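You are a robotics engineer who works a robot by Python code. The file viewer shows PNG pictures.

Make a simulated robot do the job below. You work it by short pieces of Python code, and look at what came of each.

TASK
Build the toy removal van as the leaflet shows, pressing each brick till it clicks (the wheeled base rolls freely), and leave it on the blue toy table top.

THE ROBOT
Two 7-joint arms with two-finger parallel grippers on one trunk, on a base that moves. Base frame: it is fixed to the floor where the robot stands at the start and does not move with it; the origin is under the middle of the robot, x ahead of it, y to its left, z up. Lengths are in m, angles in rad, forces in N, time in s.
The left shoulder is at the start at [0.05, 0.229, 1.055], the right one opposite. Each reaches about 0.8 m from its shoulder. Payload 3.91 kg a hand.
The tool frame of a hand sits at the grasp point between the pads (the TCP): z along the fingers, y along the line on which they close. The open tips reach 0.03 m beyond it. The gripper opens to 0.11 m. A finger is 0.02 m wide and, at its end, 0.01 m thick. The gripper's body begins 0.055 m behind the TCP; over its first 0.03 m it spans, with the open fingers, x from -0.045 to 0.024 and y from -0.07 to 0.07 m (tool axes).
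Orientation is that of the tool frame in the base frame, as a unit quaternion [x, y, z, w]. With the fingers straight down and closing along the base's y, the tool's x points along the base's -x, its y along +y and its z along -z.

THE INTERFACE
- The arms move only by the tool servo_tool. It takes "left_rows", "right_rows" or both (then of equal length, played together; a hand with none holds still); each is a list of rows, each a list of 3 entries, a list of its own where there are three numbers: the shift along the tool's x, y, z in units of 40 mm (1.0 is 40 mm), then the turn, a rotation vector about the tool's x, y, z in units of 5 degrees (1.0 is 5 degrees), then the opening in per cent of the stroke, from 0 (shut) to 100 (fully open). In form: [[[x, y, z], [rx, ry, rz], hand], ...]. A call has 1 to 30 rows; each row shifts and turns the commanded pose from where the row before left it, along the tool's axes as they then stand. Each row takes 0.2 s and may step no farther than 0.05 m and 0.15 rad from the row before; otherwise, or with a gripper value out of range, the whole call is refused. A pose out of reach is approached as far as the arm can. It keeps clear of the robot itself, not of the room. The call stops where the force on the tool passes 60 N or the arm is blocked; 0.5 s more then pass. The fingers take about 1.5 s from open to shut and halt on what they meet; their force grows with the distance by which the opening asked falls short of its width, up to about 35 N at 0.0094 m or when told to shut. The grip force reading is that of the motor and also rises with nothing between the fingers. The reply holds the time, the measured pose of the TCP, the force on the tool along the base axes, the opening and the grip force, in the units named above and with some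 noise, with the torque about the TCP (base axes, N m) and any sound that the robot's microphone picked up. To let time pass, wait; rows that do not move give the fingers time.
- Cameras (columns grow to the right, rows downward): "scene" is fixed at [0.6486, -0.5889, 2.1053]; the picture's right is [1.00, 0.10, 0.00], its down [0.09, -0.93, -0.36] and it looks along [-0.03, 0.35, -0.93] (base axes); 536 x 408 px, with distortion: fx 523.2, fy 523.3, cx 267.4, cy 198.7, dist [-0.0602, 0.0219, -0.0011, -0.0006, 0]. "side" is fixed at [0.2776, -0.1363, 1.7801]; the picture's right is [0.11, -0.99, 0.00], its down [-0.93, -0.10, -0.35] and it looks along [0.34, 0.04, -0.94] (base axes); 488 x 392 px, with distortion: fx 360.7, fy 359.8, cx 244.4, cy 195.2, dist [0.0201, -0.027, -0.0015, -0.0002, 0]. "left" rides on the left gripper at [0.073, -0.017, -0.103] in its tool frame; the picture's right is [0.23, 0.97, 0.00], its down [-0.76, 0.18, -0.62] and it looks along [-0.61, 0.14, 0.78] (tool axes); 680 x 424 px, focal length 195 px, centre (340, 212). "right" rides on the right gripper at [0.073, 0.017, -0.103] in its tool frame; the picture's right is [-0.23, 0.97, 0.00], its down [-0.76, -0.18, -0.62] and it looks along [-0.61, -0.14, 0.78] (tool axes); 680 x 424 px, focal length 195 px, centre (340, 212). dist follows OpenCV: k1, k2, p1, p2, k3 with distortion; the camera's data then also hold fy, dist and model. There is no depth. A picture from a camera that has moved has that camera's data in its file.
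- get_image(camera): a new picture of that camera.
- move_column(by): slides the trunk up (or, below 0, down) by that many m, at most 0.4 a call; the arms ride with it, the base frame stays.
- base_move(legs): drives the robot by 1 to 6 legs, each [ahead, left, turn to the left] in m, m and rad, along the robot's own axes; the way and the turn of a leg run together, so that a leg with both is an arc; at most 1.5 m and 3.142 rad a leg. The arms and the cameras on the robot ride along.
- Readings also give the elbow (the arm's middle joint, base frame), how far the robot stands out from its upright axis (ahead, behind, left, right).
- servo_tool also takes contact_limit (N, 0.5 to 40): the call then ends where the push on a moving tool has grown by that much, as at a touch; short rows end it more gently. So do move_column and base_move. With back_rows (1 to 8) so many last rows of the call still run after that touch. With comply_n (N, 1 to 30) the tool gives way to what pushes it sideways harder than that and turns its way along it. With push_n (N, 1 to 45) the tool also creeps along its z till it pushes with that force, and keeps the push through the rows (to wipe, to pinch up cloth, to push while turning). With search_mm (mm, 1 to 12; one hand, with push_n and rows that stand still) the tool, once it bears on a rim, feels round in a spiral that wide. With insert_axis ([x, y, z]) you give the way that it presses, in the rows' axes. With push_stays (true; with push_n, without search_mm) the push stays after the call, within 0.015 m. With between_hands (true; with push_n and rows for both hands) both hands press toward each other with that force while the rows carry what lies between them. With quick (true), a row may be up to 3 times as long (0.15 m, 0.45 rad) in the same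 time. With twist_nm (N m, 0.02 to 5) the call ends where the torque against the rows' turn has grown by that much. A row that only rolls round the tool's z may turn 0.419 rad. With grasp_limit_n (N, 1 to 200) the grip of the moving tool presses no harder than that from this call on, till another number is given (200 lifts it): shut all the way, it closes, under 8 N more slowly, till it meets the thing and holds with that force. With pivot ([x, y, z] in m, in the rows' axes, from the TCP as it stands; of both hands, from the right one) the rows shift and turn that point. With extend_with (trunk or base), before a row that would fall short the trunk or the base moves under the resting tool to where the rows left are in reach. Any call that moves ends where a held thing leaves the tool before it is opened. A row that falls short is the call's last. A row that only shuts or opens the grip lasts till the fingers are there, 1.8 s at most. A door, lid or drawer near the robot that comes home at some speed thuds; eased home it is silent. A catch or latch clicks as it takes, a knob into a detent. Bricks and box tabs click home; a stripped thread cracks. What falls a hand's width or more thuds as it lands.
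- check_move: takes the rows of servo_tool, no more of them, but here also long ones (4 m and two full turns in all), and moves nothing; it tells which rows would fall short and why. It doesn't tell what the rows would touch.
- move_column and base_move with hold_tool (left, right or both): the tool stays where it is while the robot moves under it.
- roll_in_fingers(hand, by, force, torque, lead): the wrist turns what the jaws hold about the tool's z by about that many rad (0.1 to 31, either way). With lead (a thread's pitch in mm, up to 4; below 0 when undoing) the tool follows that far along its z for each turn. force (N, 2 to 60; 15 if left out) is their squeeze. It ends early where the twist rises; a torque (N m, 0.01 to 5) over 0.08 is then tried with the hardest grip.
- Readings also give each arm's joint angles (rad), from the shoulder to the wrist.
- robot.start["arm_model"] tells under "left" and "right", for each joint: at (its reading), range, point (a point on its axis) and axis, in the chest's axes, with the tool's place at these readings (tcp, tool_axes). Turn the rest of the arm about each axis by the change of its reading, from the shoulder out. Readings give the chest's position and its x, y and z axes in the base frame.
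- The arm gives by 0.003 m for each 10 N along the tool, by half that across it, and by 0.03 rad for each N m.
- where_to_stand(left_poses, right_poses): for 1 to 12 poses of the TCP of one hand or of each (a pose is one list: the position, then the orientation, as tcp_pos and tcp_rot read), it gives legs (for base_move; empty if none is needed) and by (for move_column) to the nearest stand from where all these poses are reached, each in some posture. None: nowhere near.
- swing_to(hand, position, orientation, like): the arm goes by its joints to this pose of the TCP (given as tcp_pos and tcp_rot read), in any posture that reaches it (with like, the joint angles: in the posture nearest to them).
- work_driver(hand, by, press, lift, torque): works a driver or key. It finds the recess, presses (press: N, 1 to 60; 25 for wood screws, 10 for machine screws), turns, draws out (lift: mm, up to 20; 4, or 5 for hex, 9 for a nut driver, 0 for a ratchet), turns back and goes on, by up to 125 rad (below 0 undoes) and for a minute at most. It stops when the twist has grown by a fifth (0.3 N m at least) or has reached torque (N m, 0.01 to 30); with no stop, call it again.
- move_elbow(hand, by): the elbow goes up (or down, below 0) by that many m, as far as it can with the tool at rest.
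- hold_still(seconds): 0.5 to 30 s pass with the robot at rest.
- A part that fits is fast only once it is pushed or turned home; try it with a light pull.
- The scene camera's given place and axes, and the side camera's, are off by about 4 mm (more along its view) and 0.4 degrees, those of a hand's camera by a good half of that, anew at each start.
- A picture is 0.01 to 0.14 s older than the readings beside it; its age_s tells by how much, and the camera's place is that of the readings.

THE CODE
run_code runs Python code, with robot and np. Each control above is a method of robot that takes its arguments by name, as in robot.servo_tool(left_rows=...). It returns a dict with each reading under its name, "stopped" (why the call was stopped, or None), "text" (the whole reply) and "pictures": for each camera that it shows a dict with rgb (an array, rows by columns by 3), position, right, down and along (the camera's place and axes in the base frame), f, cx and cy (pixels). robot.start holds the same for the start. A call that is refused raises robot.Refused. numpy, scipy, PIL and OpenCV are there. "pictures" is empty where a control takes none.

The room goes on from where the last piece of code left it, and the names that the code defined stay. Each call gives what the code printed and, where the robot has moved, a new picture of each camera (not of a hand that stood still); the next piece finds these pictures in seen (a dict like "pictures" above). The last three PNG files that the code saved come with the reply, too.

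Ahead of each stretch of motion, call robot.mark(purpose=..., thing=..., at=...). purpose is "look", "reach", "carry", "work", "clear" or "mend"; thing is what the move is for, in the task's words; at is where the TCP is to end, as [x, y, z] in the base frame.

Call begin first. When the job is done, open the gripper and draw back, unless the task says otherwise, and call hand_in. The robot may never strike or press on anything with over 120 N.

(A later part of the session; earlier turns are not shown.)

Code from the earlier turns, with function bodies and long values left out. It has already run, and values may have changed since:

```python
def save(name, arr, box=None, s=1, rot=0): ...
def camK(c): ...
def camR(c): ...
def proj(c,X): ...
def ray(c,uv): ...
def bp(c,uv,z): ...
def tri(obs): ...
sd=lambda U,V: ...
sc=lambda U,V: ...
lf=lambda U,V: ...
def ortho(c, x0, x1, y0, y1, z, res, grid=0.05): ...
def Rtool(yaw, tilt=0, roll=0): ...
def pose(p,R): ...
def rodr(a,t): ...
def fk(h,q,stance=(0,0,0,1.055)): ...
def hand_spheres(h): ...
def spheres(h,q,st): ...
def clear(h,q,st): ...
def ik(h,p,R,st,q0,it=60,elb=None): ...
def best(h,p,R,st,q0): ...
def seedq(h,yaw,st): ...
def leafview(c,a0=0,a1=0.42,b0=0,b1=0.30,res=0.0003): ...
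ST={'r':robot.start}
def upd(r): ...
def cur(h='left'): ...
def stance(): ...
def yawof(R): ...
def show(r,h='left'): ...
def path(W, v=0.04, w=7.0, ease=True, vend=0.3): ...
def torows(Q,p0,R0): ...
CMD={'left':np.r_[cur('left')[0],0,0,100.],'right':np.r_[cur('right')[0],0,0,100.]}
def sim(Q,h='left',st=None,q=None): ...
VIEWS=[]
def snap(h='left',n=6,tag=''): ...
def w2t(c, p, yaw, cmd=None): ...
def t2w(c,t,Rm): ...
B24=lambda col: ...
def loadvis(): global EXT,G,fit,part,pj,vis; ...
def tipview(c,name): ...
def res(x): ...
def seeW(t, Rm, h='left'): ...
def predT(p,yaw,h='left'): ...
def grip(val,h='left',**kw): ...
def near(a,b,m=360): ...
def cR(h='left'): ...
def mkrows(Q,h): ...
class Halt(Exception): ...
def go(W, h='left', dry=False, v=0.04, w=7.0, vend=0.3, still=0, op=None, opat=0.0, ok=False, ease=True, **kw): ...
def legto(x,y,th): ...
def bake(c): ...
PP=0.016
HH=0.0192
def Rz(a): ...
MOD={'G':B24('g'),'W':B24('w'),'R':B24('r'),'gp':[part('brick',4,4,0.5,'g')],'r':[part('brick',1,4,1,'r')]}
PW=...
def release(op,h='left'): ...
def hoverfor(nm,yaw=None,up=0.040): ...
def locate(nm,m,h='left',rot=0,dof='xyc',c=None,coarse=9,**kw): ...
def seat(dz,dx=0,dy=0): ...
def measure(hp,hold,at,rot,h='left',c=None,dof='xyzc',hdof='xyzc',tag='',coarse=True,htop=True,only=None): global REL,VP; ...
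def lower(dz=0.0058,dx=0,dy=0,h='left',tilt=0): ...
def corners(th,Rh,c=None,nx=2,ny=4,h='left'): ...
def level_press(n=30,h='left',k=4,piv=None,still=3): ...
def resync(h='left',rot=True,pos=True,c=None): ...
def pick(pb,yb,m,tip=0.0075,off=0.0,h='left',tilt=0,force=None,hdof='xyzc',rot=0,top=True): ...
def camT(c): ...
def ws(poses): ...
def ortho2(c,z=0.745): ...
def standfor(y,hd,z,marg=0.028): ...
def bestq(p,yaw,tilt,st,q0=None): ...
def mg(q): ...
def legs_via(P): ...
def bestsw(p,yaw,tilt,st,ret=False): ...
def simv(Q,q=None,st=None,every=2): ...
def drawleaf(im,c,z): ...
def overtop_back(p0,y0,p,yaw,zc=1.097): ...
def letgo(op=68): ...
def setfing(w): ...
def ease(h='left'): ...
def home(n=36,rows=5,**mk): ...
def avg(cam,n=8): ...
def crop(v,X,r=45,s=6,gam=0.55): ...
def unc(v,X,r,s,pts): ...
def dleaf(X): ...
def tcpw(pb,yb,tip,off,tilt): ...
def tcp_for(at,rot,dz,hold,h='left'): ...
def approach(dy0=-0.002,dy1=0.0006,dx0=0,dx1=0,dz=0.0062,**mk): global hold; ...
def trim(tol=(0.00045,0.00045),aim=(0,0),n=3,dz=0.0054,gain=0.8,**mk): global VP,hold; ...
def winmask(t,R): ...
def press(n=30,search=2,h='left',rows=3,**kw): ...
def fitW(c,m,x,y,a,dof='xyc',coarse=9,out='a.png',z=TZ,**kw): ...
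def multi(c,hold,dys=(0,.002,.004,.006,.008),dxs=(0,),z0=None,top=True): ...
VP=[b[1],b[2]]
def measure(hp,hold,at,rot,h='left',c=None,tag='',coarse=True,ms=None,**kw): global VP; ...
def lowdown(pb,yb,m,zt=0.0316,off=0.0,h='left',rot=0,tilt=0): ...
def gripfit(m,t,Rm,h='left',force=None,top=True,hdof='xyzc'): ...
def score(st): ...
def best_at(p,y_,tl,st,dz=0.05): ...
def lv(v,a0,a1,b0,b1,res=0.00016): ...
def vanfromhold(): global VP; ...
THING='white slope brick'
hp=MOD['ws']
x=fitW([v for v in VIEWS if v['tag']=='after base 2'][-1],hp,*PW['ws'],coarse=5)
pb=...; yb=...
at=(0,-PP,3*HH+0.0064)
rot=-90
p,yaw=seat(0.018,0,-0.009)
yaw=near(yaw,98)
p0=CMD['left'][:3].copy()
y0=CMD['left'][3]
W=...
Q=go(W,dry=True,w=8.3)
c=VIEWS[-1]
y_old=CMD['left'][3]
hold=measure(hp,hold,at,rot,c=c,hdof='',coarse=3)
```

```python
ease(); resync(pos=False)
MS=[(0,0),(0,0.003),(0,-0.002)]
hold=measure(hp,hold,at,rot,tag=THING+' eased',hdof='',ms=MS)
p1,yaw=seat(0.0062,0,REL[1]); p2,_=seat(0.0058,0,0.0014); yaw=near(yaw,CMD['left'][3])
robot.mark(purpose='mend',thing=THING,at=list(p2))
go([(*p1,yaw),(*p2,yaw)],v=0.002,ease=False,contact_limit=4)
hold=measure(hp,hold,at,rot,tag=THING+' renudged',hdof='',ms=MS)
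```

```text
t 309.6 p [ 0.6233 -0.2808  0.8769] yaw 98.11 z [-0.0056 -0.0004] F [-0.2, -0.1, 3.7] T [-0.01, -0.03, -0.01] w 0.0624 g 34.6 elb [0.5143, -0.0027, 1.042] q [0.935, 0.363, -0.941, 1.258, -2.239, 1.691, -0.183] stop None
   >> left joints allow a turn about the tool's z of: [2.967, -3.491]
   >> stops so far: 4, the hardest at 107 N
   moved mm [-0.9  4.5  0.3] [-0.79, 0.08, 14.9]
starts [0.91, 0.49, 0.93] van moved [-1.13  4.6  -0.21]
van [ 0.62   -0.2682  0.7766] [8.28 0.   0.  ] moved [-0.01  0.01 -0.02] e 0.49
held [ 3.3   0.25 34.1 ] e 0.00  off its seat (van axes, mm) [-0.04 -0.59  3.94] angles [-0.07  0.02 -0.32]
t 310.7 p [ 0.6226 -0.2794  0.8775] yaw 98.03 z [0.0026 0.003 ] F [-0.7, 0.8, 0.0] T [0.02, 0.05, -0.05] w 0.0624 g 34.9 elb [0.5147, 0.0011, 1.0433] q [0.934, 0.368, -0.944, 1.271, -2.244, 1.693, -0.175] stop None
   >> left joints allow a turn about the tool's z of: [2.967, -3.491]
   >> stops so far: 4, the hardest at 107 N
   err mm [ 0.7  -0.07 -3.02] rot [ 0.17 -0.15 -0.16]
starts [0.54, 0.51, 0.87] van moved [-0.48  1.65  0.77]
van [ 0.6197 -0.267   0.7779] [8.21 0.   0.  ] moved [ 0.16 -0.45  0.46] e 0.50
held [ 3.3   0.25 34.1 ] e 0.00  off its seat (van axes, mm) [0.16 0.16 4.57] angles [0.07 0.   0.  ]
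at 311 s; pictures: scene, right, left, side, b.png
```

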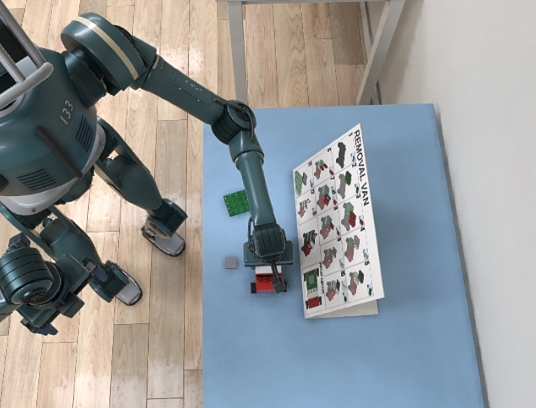

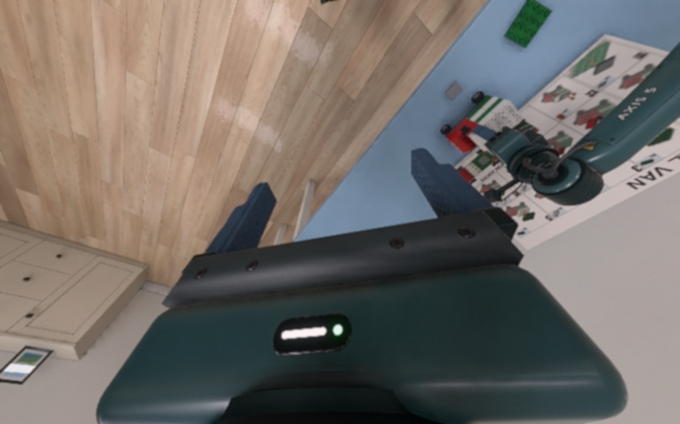

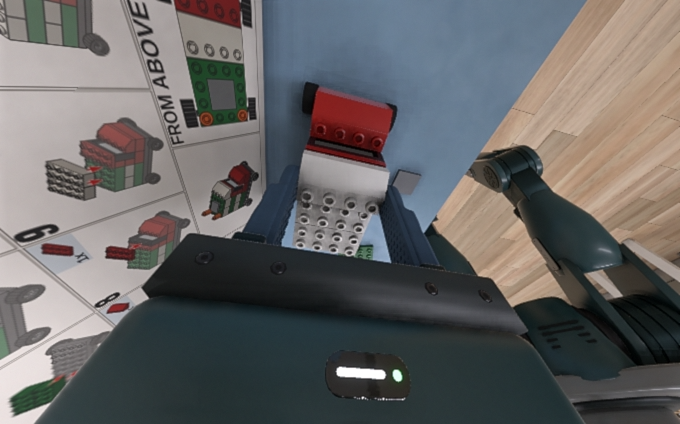

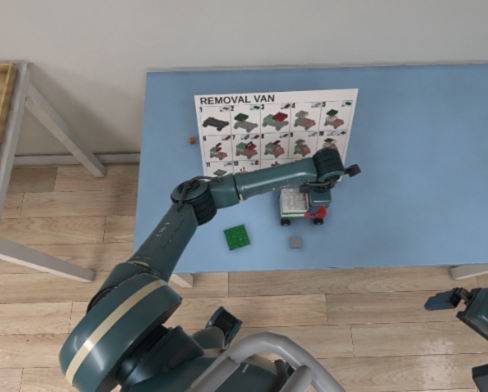

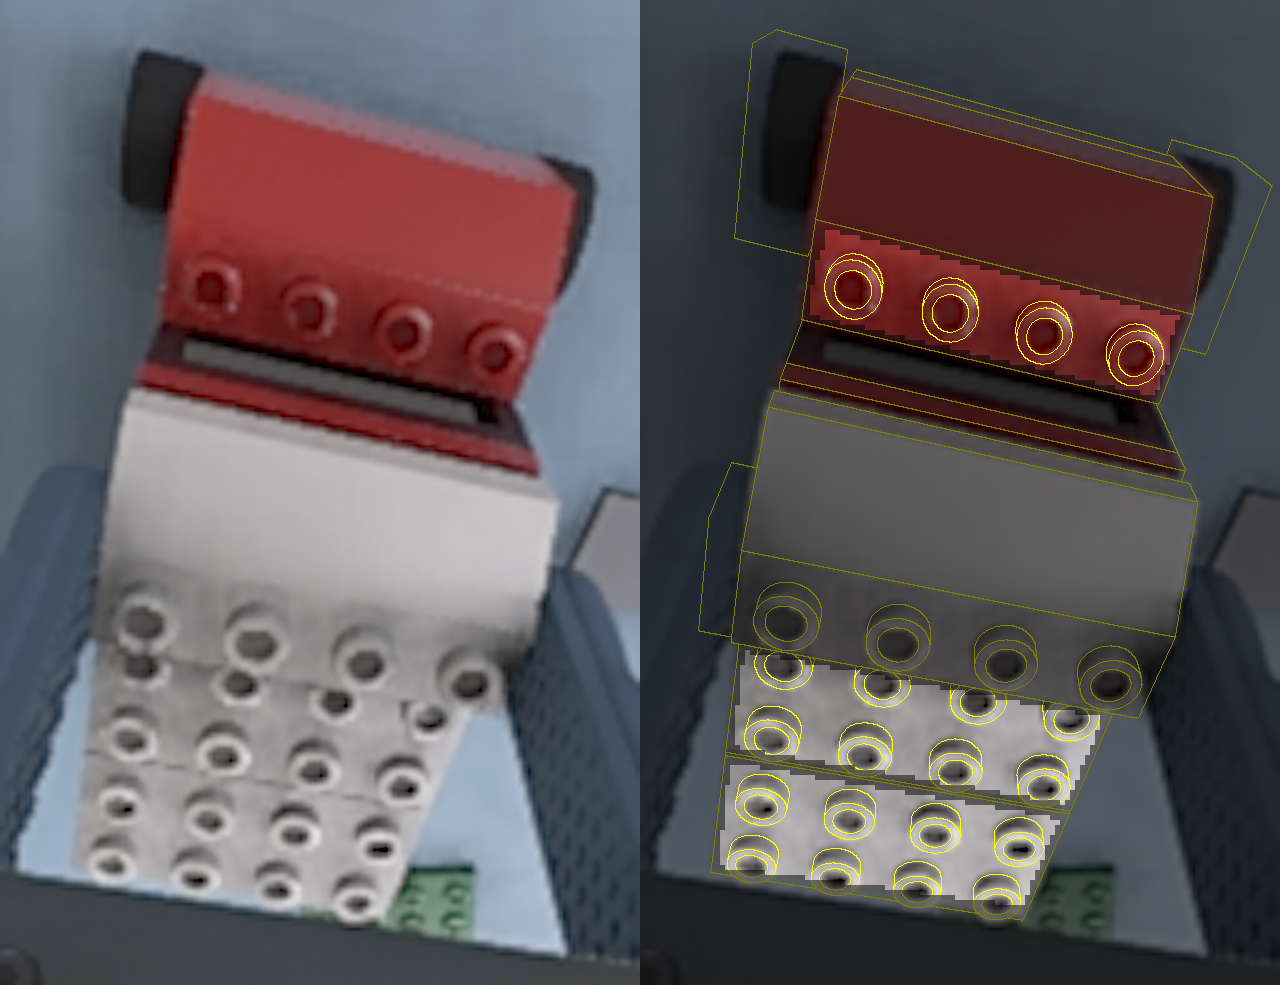

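```python
ok=home(36,7,hdof='',ms=[(0,0),(0,-0.003),(0,-0.005)])
```

```text
t 312.6 p [ 0.6233 -0.2832  0.8722] yaw 98.03 z [ 0.0079 -0.0122] F [-0.5, -0.4, 36.1] T [0.08, 0.25, 0.06] w 0.0624 g 34.9 elb [0.5153, -0.0039, 1.0435] q [0.93, 0.36, -0.949, 1.244, -2.25, 1.658, -0.187] stop None
   >> left joints allow a turn about the tool's z of: [2.967, -3.491]
   >> heard: click
   >> stops so far: 4, the hardest at 107 N
   moved mm [ 0.7 -3.8 -5.3] [0.64, -0.37, 25.31]
starts [0.96, 0.53, 0.53] van moved [ 0.78 -4.13  0.32]
van [ 0.6205 -0.2711  0.7782] [8.18 0.   0.  ] moved [ 0.   -0.01  0.01] e 0.53
held [ 3.3   0.25 34.1 ] e 0.00  off its seat (van axes, mm) [ 0.14  0.51 -1.06] angles [0.11 0.   0.  ]
CLICK
at 313 s; pictures: scene, left, side, b.png
```

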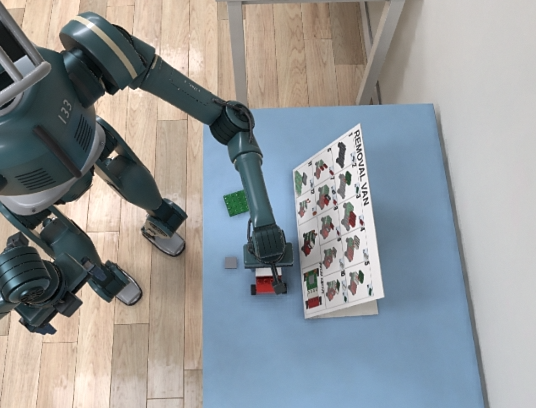

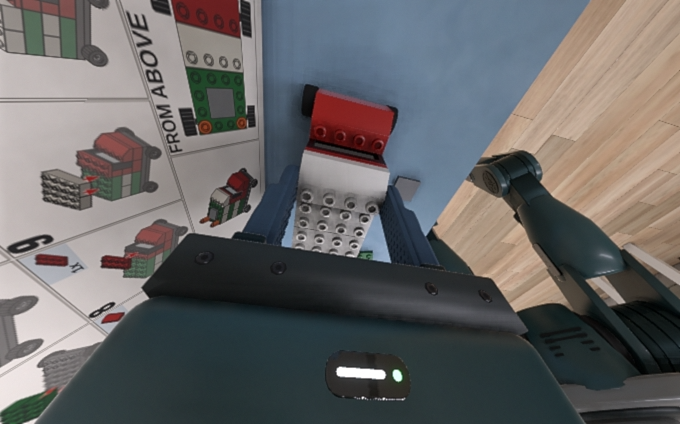

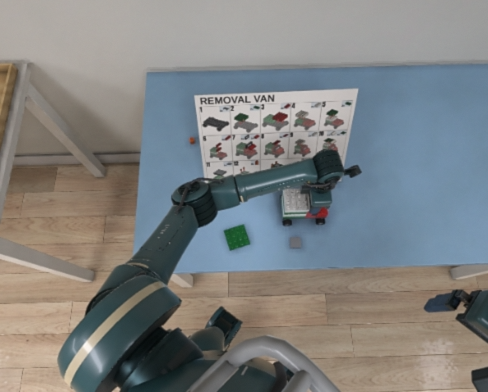

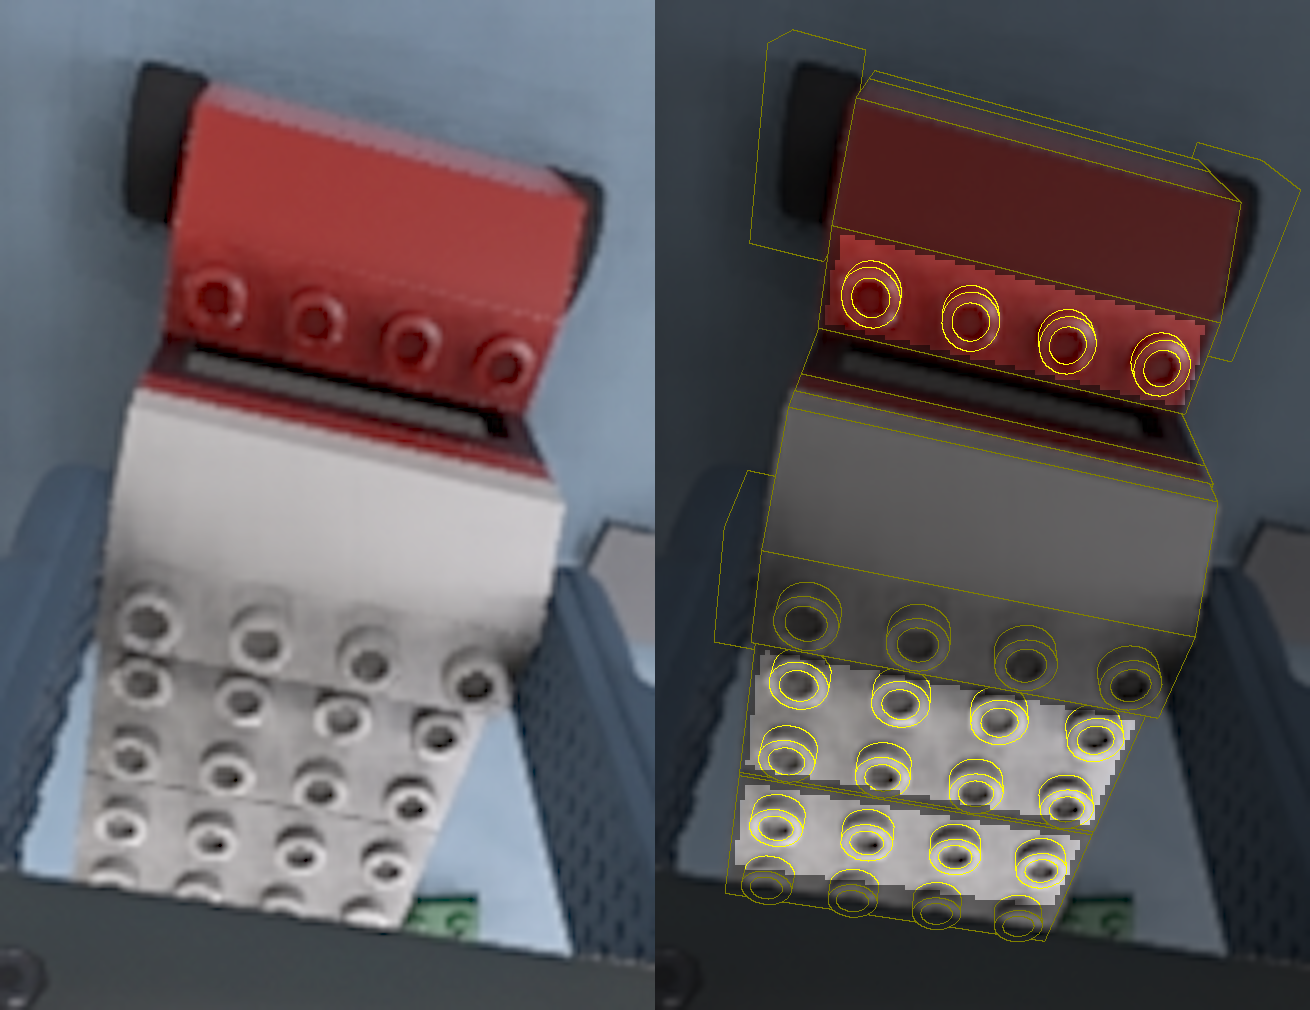

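```python
letgo(68); vanfromhold()
THING='green 4x4 plate'; hp=MOD['gp']; PW['gp']=(0.5184,-0.088,114.7)
p,yaw=hoverfor('gp',up=0.030); p0=CMD['left'][:3].copy(); y0=CMD['left'][3]
W=[(p0[0]-0.001,p0[1]+0.002,p0[2]+0.03,y0),(0.575,-0.195,0.905,104),(p[0]+0.004,p[1]-0.008,p[2]+0.025,yaw-1),(*p,yaw)]
Q=go(W+[(p[0],p[1],0.773,yaw)],dry=True); _=simv(Q,every=1)
if 'every row' in robot.check_move(left_rows=mkrows(Q,'left'))['text']:
    robot.mark(purpose='reach',thing=THING,at=list(p))
    go(W,op=74,opat=0.3)
    pb,yb=locate('gp',hp)
```

```text
t 313.6 p [ 0.6239 -0.2802  0.872 ] yaw 98.19 z [ 0.006  -0.0052] F [1.5, 0.6, 3.4] T [-0.23, -0.13, 0.01] w 0.0624 g 35.0 elb [0.5118, 0.0012, 1.0474] q [0.929, 0.375, -0.953, 1.272, -2.244, 1.674, -0.173] stop None
   >> left joints allow a turn about the tool's z of: [2.967, -3.491]
   >> stops so far: 4, the hardest at 107 N
   moved mm [ 0.6  3.  -0.2] [0.43, -0.26, 13.97]
t 314.2 p [ 0.6223 -0.2801  0.8706] yaw 98.11 z [-0.003   0.0026] F [1.5, 0.3, 0.6] T [0.03, 0.01, 0.0] w 0.0743 g 0.1 elb [0.5149, 0.0012, 1.0428] q [0.929, 0.368, -0.955, 1.258, -2.239, 1.677, -0.176] stop None
   >> left joints allow a turn about the tool's z of: [2.967, -3.491]
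   >> stops so far: 4, the hardest at 107 N
van [ 0.6202 -0.2676  0.7725] 8.28
10 rows; model (np.float64(0.081), 0, np.float64(0.0), array([ 0.32,  0.88, -0.86,  1.91, -2.34,  1.45,  0.25]))
every row is in reach
0 [ 0.622 -0.28   0.871 98.187] q [ 0.93  0.37 -0.96  1.27 -2.24  1.67 -0.17] elb [ 0.514 -0.     1.042] cl 0.081 e 0.0000
1 [ 0.622 -0.28   0.89  98.187] q [ 0.95  0.38 -0.94  1.3  -2.23  1.72 -0.16] elb [5.180e-01 1.000e-03 1.048e+00] cl 0.091 e 0.0000
2 [ 0.611 -0.259  0.903 99.335] q [ 0.92  0.45 -0.92  1.44 -2.2   1.77 -0.09] elb [0.52  0.023 1.045] cl 0.104 e 0.0000
3 [  0.592  -0.226   0.905 101.643] q [ 0.84  0.55 -0.89  1.62 -2.18  1.8  -0.  ] elb [0.516 0.059 1.037] cl 0.116 e 0.0000
4 [  0.574  -0.193   0.905 104.183] q [ 0.76  0.64 -0.85  1.77 -2.16  1.82  0.09] elb [0.51  0.094 1.032] cl 0.128 e 0.0000
5 [  0.557  -0.161   0.895 107.019] q [ 0.67  0.73 -0.82  1.9  -2.16  1.79  0.16] elb [0.5   0.129 1.029] cl 0.133 e 0.0000
6 [  0.542  -0.133   0.874 109.741] q [ 0.56  0.81 -0.81  1.98 -2.18  1.73  0.21] elb [0.486 0.16  1.027] cl 0.132 e 0.0000
7 [ 5.29000e-01 -1.09000e-01  8.47000e-01  1.12236e+02] q [ 0.46  0.88 -0.81  2.01 -2.22  1.64  0.25] elb [0.472 0.186 1.027] cl 0.126 e 0.0000
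8 [ 5.20000e-01 -9.10000e-02  8.16000e-01  1.14275e+02] q [ 0.37  0.91 -0.82  2.01 -2.27  1.55  0.27] elb [0.46  0.203 1.026] cl 0.118 e 0.0000
9 [ 5.180e-01 -8.800e-02  7.900e-01  1.147e+02] q [ 0.33  0.89 -0.84  1.95 -2.31  1.48  0.26] elb [0.453 0.203 1.019] cl 0.111 e 0.0000
10 [ 5.180e-01 -8.800e-02  7.730e-01  1.147e+02] q [ 0.32  0.88 -0.86  1.91 -2.34  1.45  0.25] elb [0.45  0.2   1.014] cl 0.109 e 0.0000
t 316.4 p [ 0.5192 -0.0852  0.8018] yaw 114.50 z [-0.0028 -0.0006] F [0.0, 0.9, 0.0] T [-0.03, 0.03, -0.02] w 0.0815 g 0.0 elb [0.4649, 0.2059, 1.0338] q [0.405, 0.941, -0.913, 1.981, -2.26, 1.47, 0.295] stop None
   >> left joints allow a turn about the tool's z of: [3.491, -3.316]
   >> stops so far: 4, the hardest at 107 N
   err mm [0.8 2.8 0.3] rot [-0.03  0.16 -0.2 ]
gp at [ 0.5178 -0.0882  0.7422] yaw 114.71 e 0.57 free z [ 0.5177 -0.0881  0.7421] gap 0.35
at 316 s; pictures: scene, left, side, a.png
```

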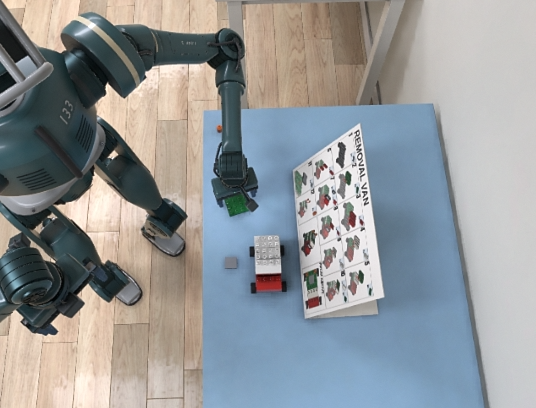

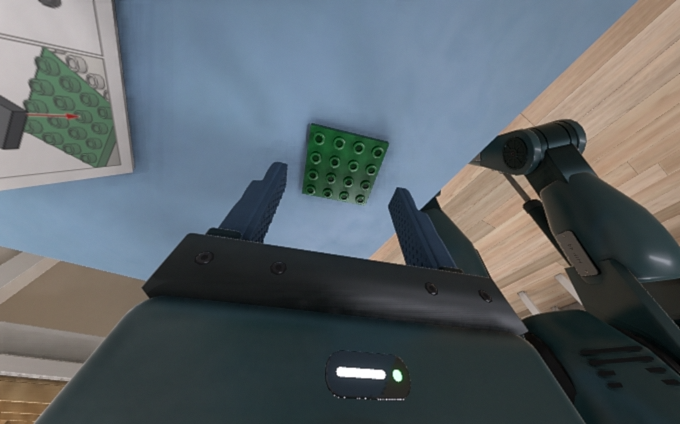

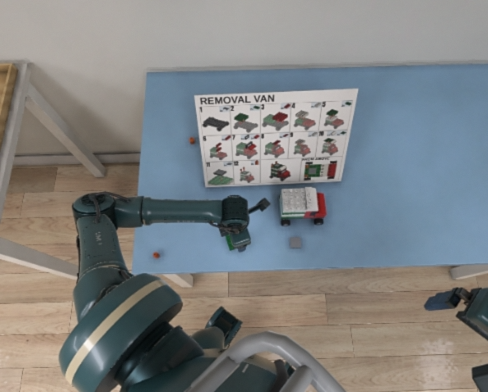

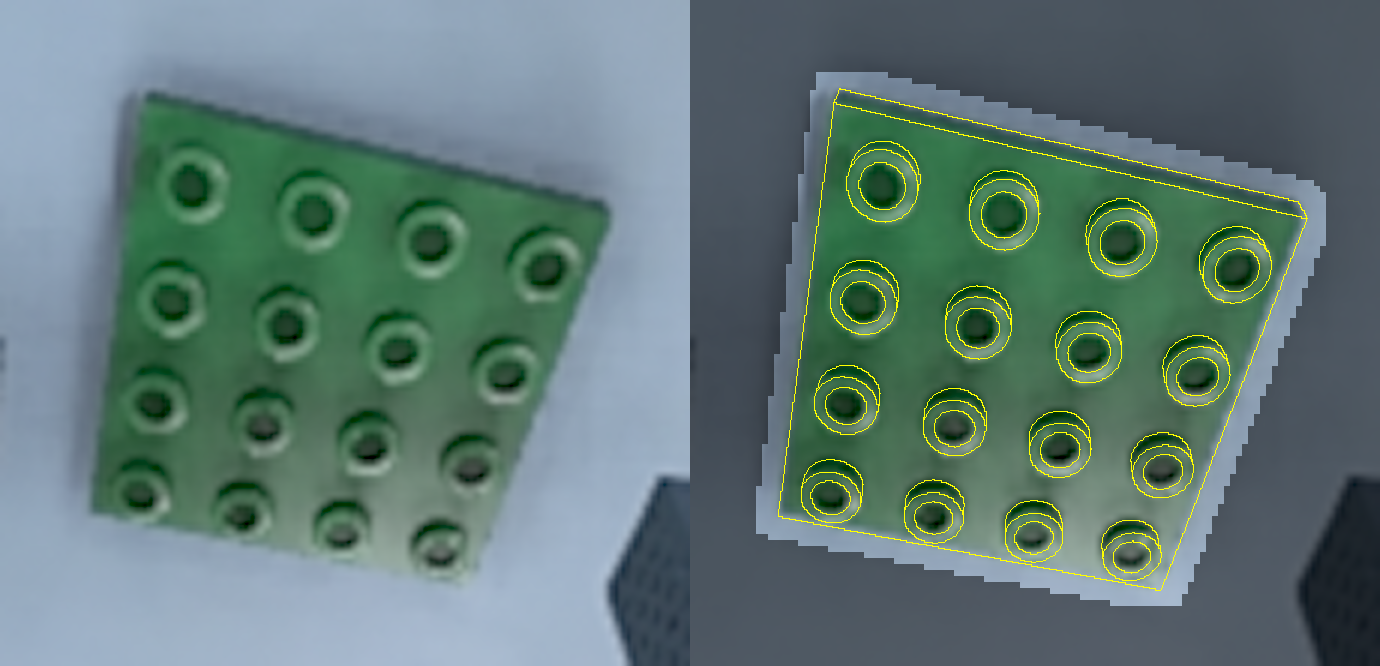

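```python
t,Rm=lowdown(pb,yb,hp,zt=0.0316)
if t[2]<0.0325 and abs(ST['r']['left_wrist_force'][2])<2: hold=gripfit(hp,t,Rm)
```

```text
t 318.2 p [ 0.5163 -0.0868  0.7748] yaw 114.40 z [-0.0028 -0.0006] F [-0.1, -0.2, 0.3] T [0.0, 0.01, 0.02] w 0.0815 g 0.0 elb [0.4555, 0.1996, 1.0263] q [0.38, 0.906, -0.941, 1.911, -2.306, 1.412, 0.278] stop None
   >> left joints allow a turn about the tool's z of: [3.491, -3.316]
   >> stops so far: 4, the hardest at 107 N
   err mm [-1.49  1.39  1.  ] rot [-0.03  0.16 -0.31]
in tool [-0.66 -1.47 31.15] [-0.66 -1.45 31.12] [114.84   0.     0.  ] e 0.64 cam z 0.7742007148346576
t 319.4 p [ 0.5163 -0.0867  0.775 ] yaw 114.40 z [-0.0028 -0.0006] F [-0.1, 0.0, 0.4] T [-0.01, 0.01, 0.01] w 0.0624 g 34.8 elb [0.4606, 0.2019, 1.0258] q [0.38, 0.908, -0.941, 1.911, -2.304, 1.412, 0.278] stop None
   >> left joints allow a turn about the tool's z of: [3.491, -3.316]
   >> stops so far: 4, the hardest at 107 N
held (outline) [-0.4   0.23 31.2 ] [114.97   0.     0.  ] e 0.65
held [-0.39  0.25 31.18] [114.96   0.     0.  ] e 0.69
at 319 s; pictures: scene, left, side, a.png
```

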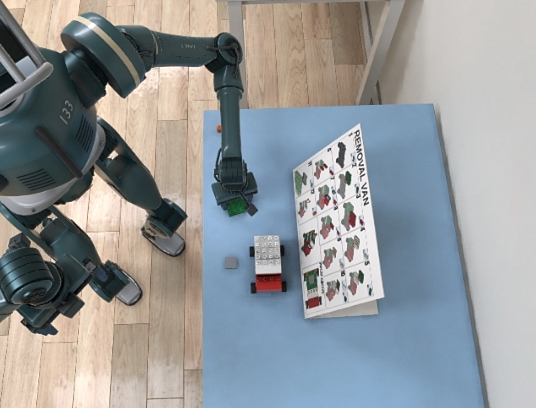

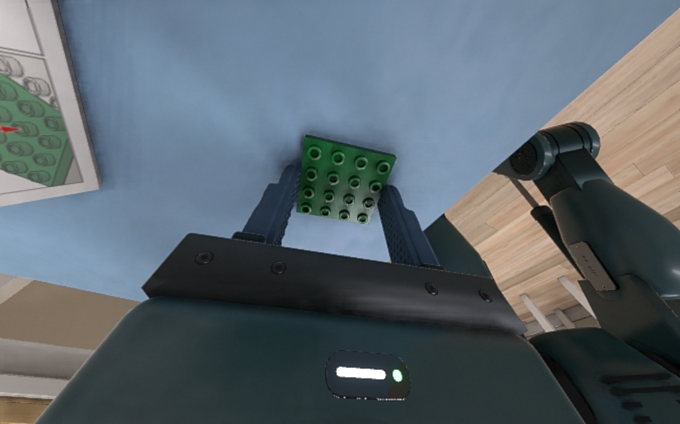

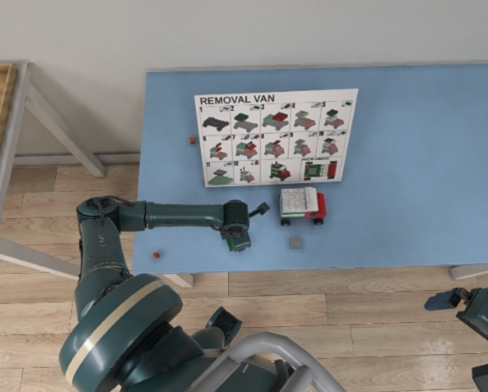

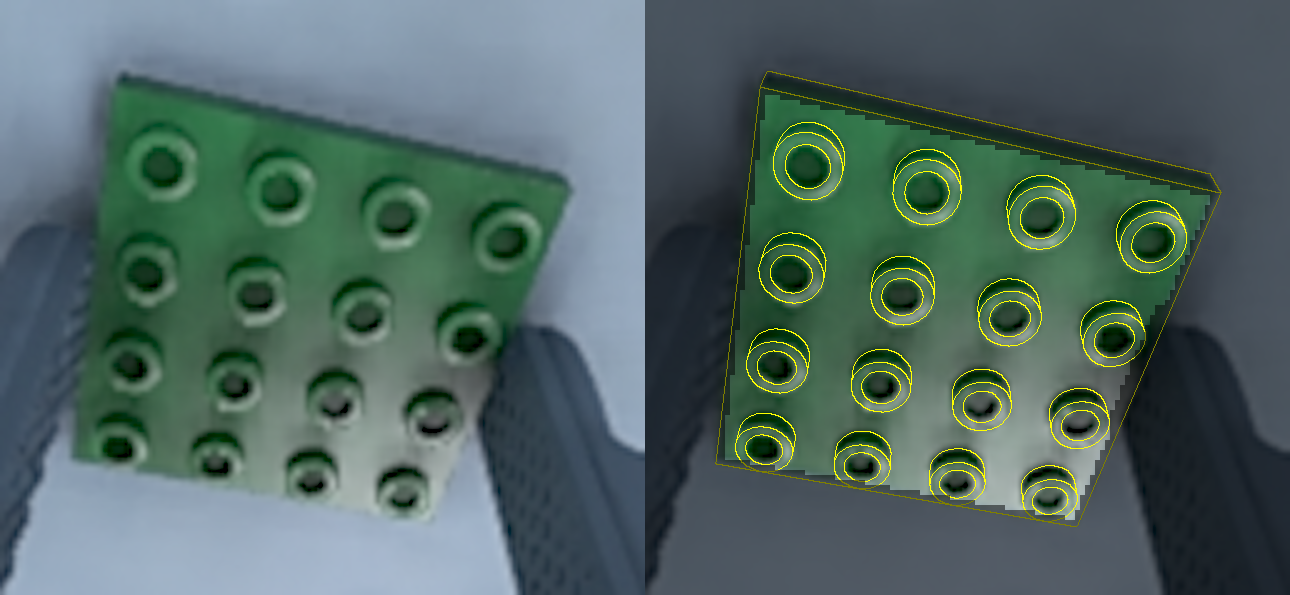

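```python
at=(0,2*PP,4*HH); rot=90
p,yaw=seat(0.017,0,0.006); p0=CMD['left'][:3].copy(); y0=CMD['left'][3]; print(p,yaw)
W=[(p0[0],p0[1],p0[2]+0.04,y0),(0.54,-0.115,0.88,110),(0.585,-0.18,0.908,103),(*p,yaw)]
Q=go(W,dry=True); _=simv(Q,every=1)
if 'every row' in robot.check_move(left_rows=mkrows(Q,'left'))['text'] and sim(Q)[0]>0.03:
    robot.mark(purpose='carry',thing=THING,at=list(p))
    go(W)
    hold0=hold
    hold=measure(hp,hold,at,rot,tag=THING+' hover',coarse=10)
```

```text
[ 0.61504586 -0.23031635  0.9009777 ] 98.02950780159208
8 rows; model (np.float64(0.095), 8, np.float64(0.0), array([ 0.91,  0.55, -0.95,  1.51, -2.14,  1.74, -0.11]))
every row is in reach
0 [ 5.18000e-01 -8.80000e-02  7.74000e-01  1.14706e+02] q [ 0.38  0.9  -0.94  1.91 -2.31  1.41  0.28] elb [0.46  0.2   1.025] cl 0.110 e 0.0000
1 [ 5.18000e-01 -8.80000e-02  7.94000e-01  1.14706e+02] q [ 0.4   0.93 -0.92  1.96 -2.28  1.45  0.3 ] elb [0.464 0.204 1.032] cl 0.113 e 0.0000
2 [ 5.19000e-01 -9.00000e-02  8.29000e-01  1.14363e+02] q [ 0.44  0.96 -0.89  2.04 -2.22  1.53  0.32] elb [0.471 0.206 1.043] cl 0.124 e 0.0000
3 [ 5.31000e-01 -1.04000e-01  8.64000e-01  1.11837e+02] q [ 0.53  0.94 -0.86  2.05 -2.15  1.63  0.28] elb [0.483 0.193 1.048] cl 0.133 e 0.0000
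4 [  0.549  -0.127   0.89  108.426] q [ 0.64  0.87 -0.86  1.99 -2.11  1.71  0.21] elb [0.498 0.167 1.048] cl 0.133 e 0.0000
5 [  0.57   -0.158   0.904 105.24 ] q [ 0.74  0.77 -0.88  1.87 -2.1   1.76  0.12] elb [0.511 0.133 1.047] cl 0.126 e 0.0000
6 [  0.591  -0.19    0.908 101.958] q [ 0.82  0.67 -0.91  1.72 -2.11  1.77  0.02] elb [0.52  0.098 1.048] cl 0.114 e 0.0000
7 [ 0.607 -0.215  0.905 99.466] q [ 0.88  0.6  -0.93  1.6  -2.13  1.76 -0.06] elb [0.524 0.07  1.05 ] cl 0.103 e 0.0000
8 [ 0.615 -0.23   0.901 98.03 ] q [ 0.91  0.55 -0.95  1.51 -2.14  1.74 -0.11] elb [0.525 0.054 1.052] cl 0.095 e 0.0000
t 321.5 p [ 0.6144 -0.2312  0.9011] yaw 97.86 z [0.0024 0.0058] F [-0.9, 0.1, 0.1] T [-0.01, 0.01, 0.0] w 0.0626 g 34.4 elb [0.5215, 0.0516, 1.0554] q [0.922, 0.545, -0.967, 1.501, -2.138, 1.735, -0.108] stop None
   >> left joints allow a turn about the tool's z of: [2.967, -3.316]
   >> stops so far: 4, the hardest at 107 N
   err mm [-0.65 -0.88  0.12] rot [ 0.33 -0.14 -0.16]
van [ 0.6215 -0.2658  0.7768] [8.47 0.   0.  ] moved [1.28 1.79 0.8 ] e 0.65
held [-0.37  0.29 31.51] e 0.65  off its seat (van axes, mm) [-1.44  4.4  15.87] angles [-0.19  0.    0.  ]
at 321 s; pictures: scene, left, side, a.png, b.png
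```

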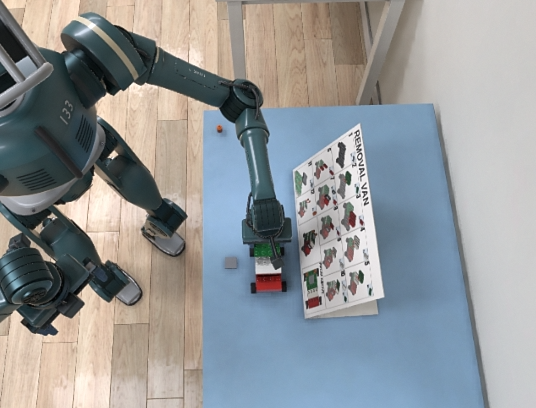

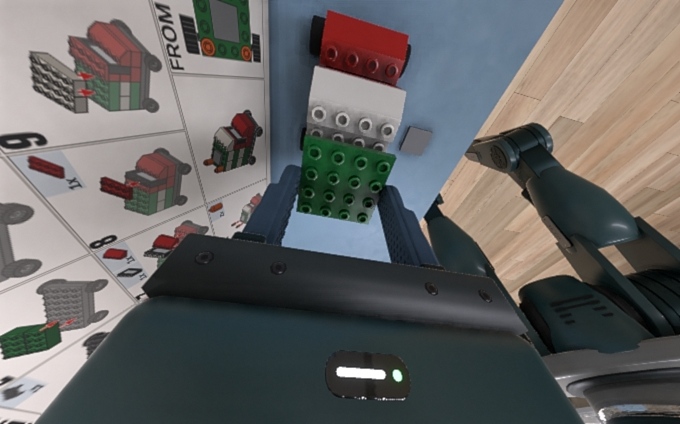

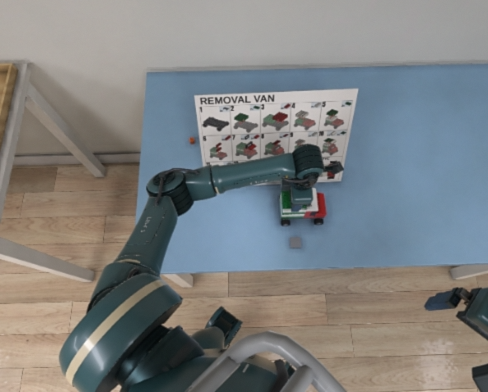

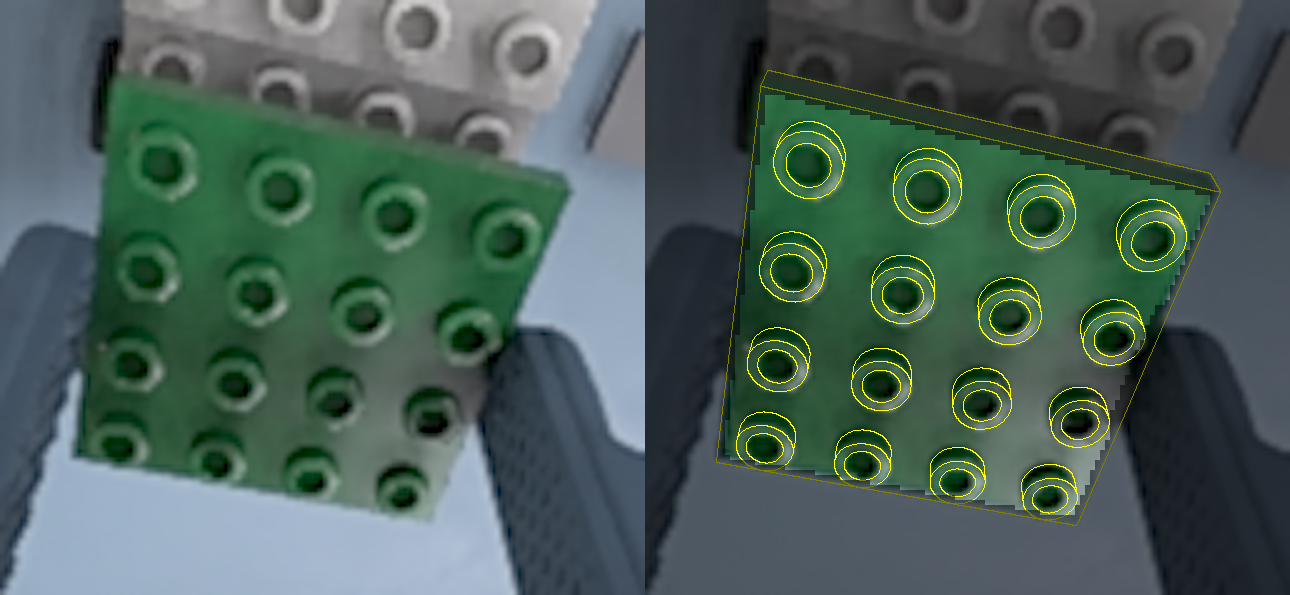

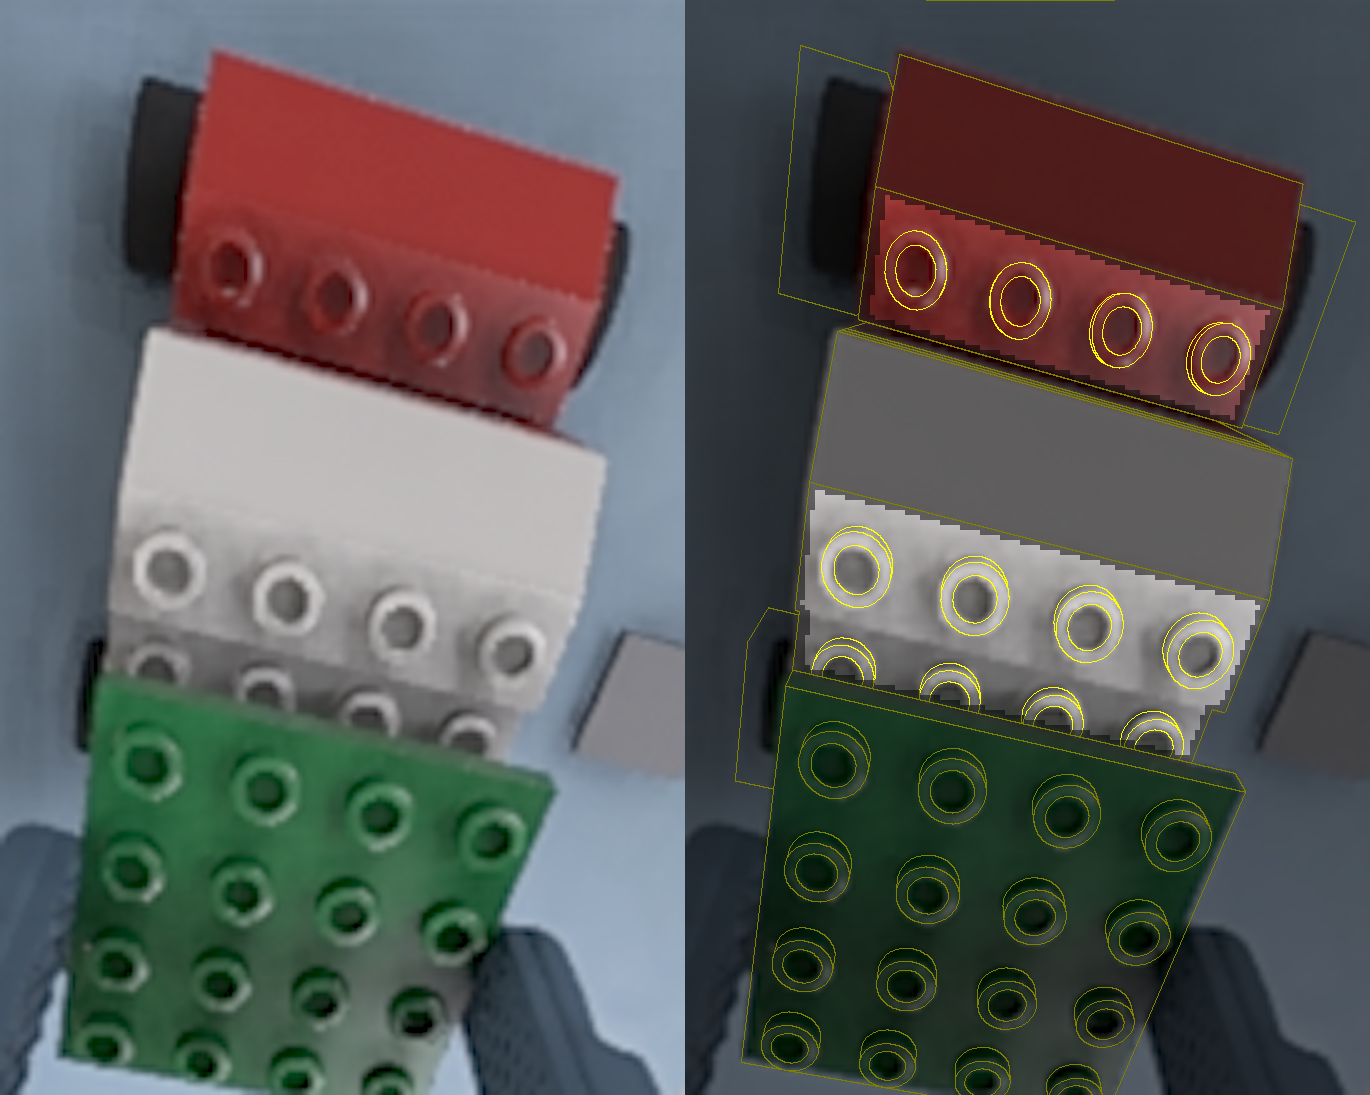

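```python
approach(0.002,-0.0003,dz=0.0054,hdof='')
print(trim(tol=(.00035,.0004),aim=(0,0.0),n=4,hdof='',dz=0.0053))
```

```text
t 322.6 p [ 0.6169 -0.2344  0.8902] yaw 97.86 z [0.0024 0.0058] F [0.0, 0.1, 0.2] T [0.01, -0.03, -0.03] w 0.0626 g 34.1 elb [0.5263, 0.0473, 1.053] q [0.915, 0.532, -0.977, 1.466, -2.15, 1.709, -0.122] stop None
   >> left joints allow a turn about the tool's z of: [2.967, -3.491]
   >> stops so far: 4, the hardest at 107 N
   err mm [-0.26  0.35 -0.31] rot [ 0.33 -0.14 -0.36]
van [ 0.621  -0.2673  0.777 ] [8.51 0.   0.  ] moved [-0.48 -1.49  0.23] e 0.55
held [-0.37  0.29 31.51] e 0.00  off its seat (van axes, mm) [0.72 1.1  5.17] angles [-0.04  0.    0.  ]
t 323.1 p [ 0.6171 -0.2361  0.8901] yaw 97.86 z [0.0024 0.0058] F [-0.6, -0.2, -0.5] T [-0.02, 0.01, 0.01] w 0.0626 g 34.2 elb [0.5263, 0.0473, 1.053] q [0.915, 0.529, -0.979, 1.466, -2.152, 1.709, -0.119] stop None
   >> left joints allow a turn about the tool's z of: [2.967, -3.491]
   >> stops so far: 4, the hardest at 107 N
   err mm [ 0.38 -0.39 -0.41] rot [ 0.33 -0.14 -0.36]
van [ 0.6217 -0.267   0.7771] [8.55 0.   0.  ] moved [0.68 0.24 0.07] e 0.49
held [-0.37  0.29 31.51] e 0.00  off its seat (van axes, mm) [-0.54  0.08  5.1 ] angles [-0.08  0.    0.  ]
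t 323.4 p [ 0.6172 -0.2361  0.8902] yaw 97.86 z [0.0024 0.0058] F [1.3, 0.2, -0.5] T [-0.03, 0.03, 0.0] w 0.0626 g 34.8 elb [0.5263, 0.0473, 1.053] q [0.916, 0.529, -0.979, 1.466, -2.152, 1.709, -0.119] stop None
   >> left joints allow a turn about the tool's z of: [2.967, -3.491]
   >> stops so far: 4, the hardest at 107 N
   err mm [ 0.04 -0.39 -0.31] rot [ 0.33 -0.14 -0.36]
van [ 0.6221 -0.267   0.7771] [8.53 0.   0.  ] moved [ 0.37  0.02 -0.02] e 0.49
held [-0.37  0.29 31.51] e 0.00  off its seat (van axes, mm) [-0.49  0.05  5.12] angles [-0.06  0.    0.  ]
t 323.9 p [ 0.6176 -0.2342  0.8899] yaw 97.86 z [0.0024 0.0058] F [-0.2, -0.2, -0.3] T [0.03, -0.04, 0.01] w 0.0626 g 34.3 elb [0.5263, 0.0473, 1.053] q [0.916, 0.532, -0.979, 1.466, -2.15, 1.707, -0.12] stop None
   >> left joints allow a turn about the tool's z of: [2.967, -3.491]
   >> stops so far: 4, the hardest at 107 N
   err mm [ 0.05  1.49 -0.61] rot [ 0.33 -0.14 -0.36]
van [ 0.6214 -0.268   0.7768] [8.51 0.   0.  ] moved [-0.63 -1.03 -0.26] e 0.54
held [-0.37  0.29 31.51] e 0.00  off its seat (van axes, mm) [0.67 0.93 5.38] angles [-0.04  0.    0.  ]
t 324.4 p [ 0.6177 -0.2362  0.8878] yaw 97.86 z [0.0024 0.0058] F [0.0, 0.1, -1.4] T [0.01, -0.03, 0.02] w 0.0626 g 34.3 elb [0.5246, 0.0474, 1.0487] q [0.916, 0.529, -0.979, 1.466, -2.152, 1.709, -0.119] stop None
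   >> left joints allow a turn about the tool's z of: [2.967, -3.491]
   >> stops so far: 4, the hardest at 107 N
   err mm [ 0.57  0.31 -2.71] rot [ 0.33 -0.14 -0.36]
van [ 0.6219 -0.2677  0.777 ] [8.49 0.   0.  ] moved [0.45 0.35 0.13] e 0.49
held [-0.37  0.29 31.51] e 0.00  off its seat (van axes, mm) [-0.37 -0.09  5.25] angles [-0.03  0.    0.  ]
False
at 324 s; pictures: scene, left, side, b.png
```

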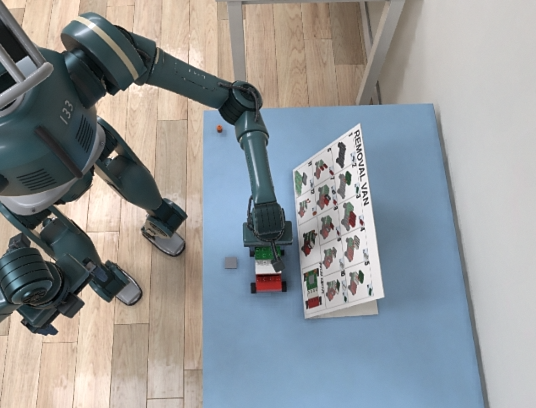

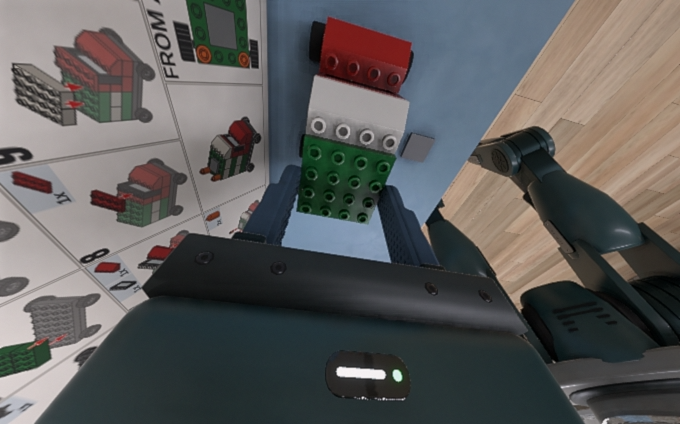

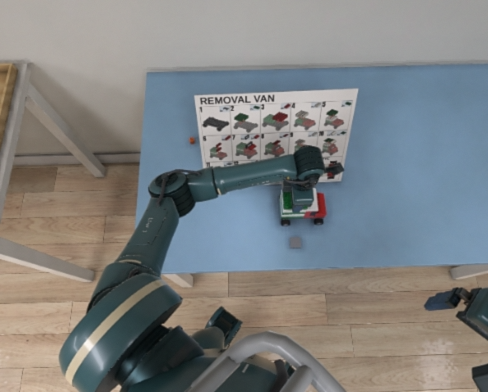

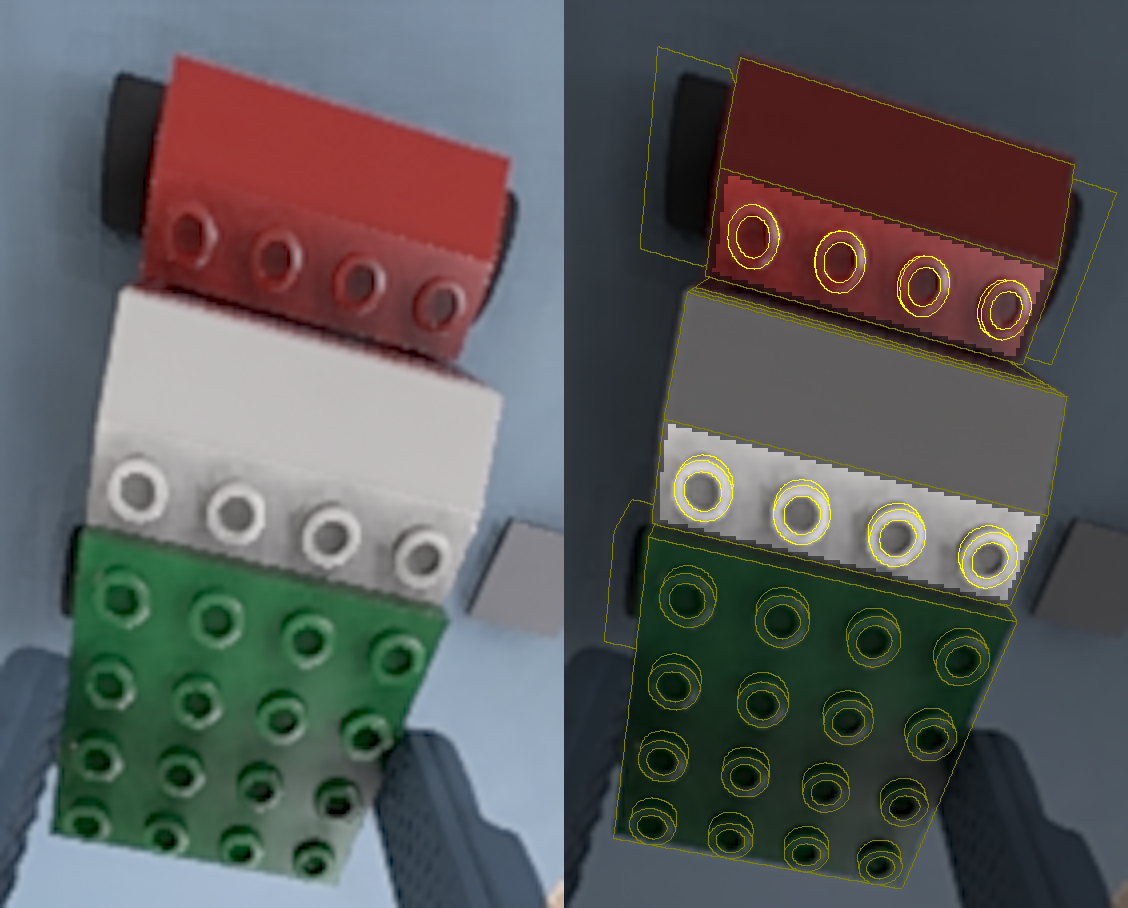

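```python
ok=home(36,7,ms=[(0,0),(0,-0.003),(0,-0.005)])
```

```text
t 326.2 p [ 0.6185 -0.2407  0.8855] yaw 98.03 z [ 0.0106 -0.0092] F [-2.3, 0.0, 35.1] T [0.03, 0.18, 0.05] w 0.0626 g 34.5 elb [0.5229, 0.0461, 1.0507] q [0.913, 0.522, -0.983, 1.447, -2.159, 1.679, -0.127] stop None
   >> left joints allow a turn about the tool's z of: [2.967, -3.491]
   >> stops so far: 4, the hardest at 107 N
   moved mm [ 0.8 -4.5 -2.3] [-1.64, -0.36, 24.55]
starts [0.96, 0.68, 0.49] van moved [ 0.57 -4.33 -0.03]
van [ 0.6224 -0.272   0.7769] [8.21 0.   0.  ] moved [-0.    0.01 -0.01] e 0.48
held [-0.25  0.24 31.04] e 0.66  off its seat (van axes, mm) [-0.29 -0.43  3.46] angles [0.25 0.   0.  ]
no click
at 326 s; pictures: scene, right, left, side, a.png, b.png
```

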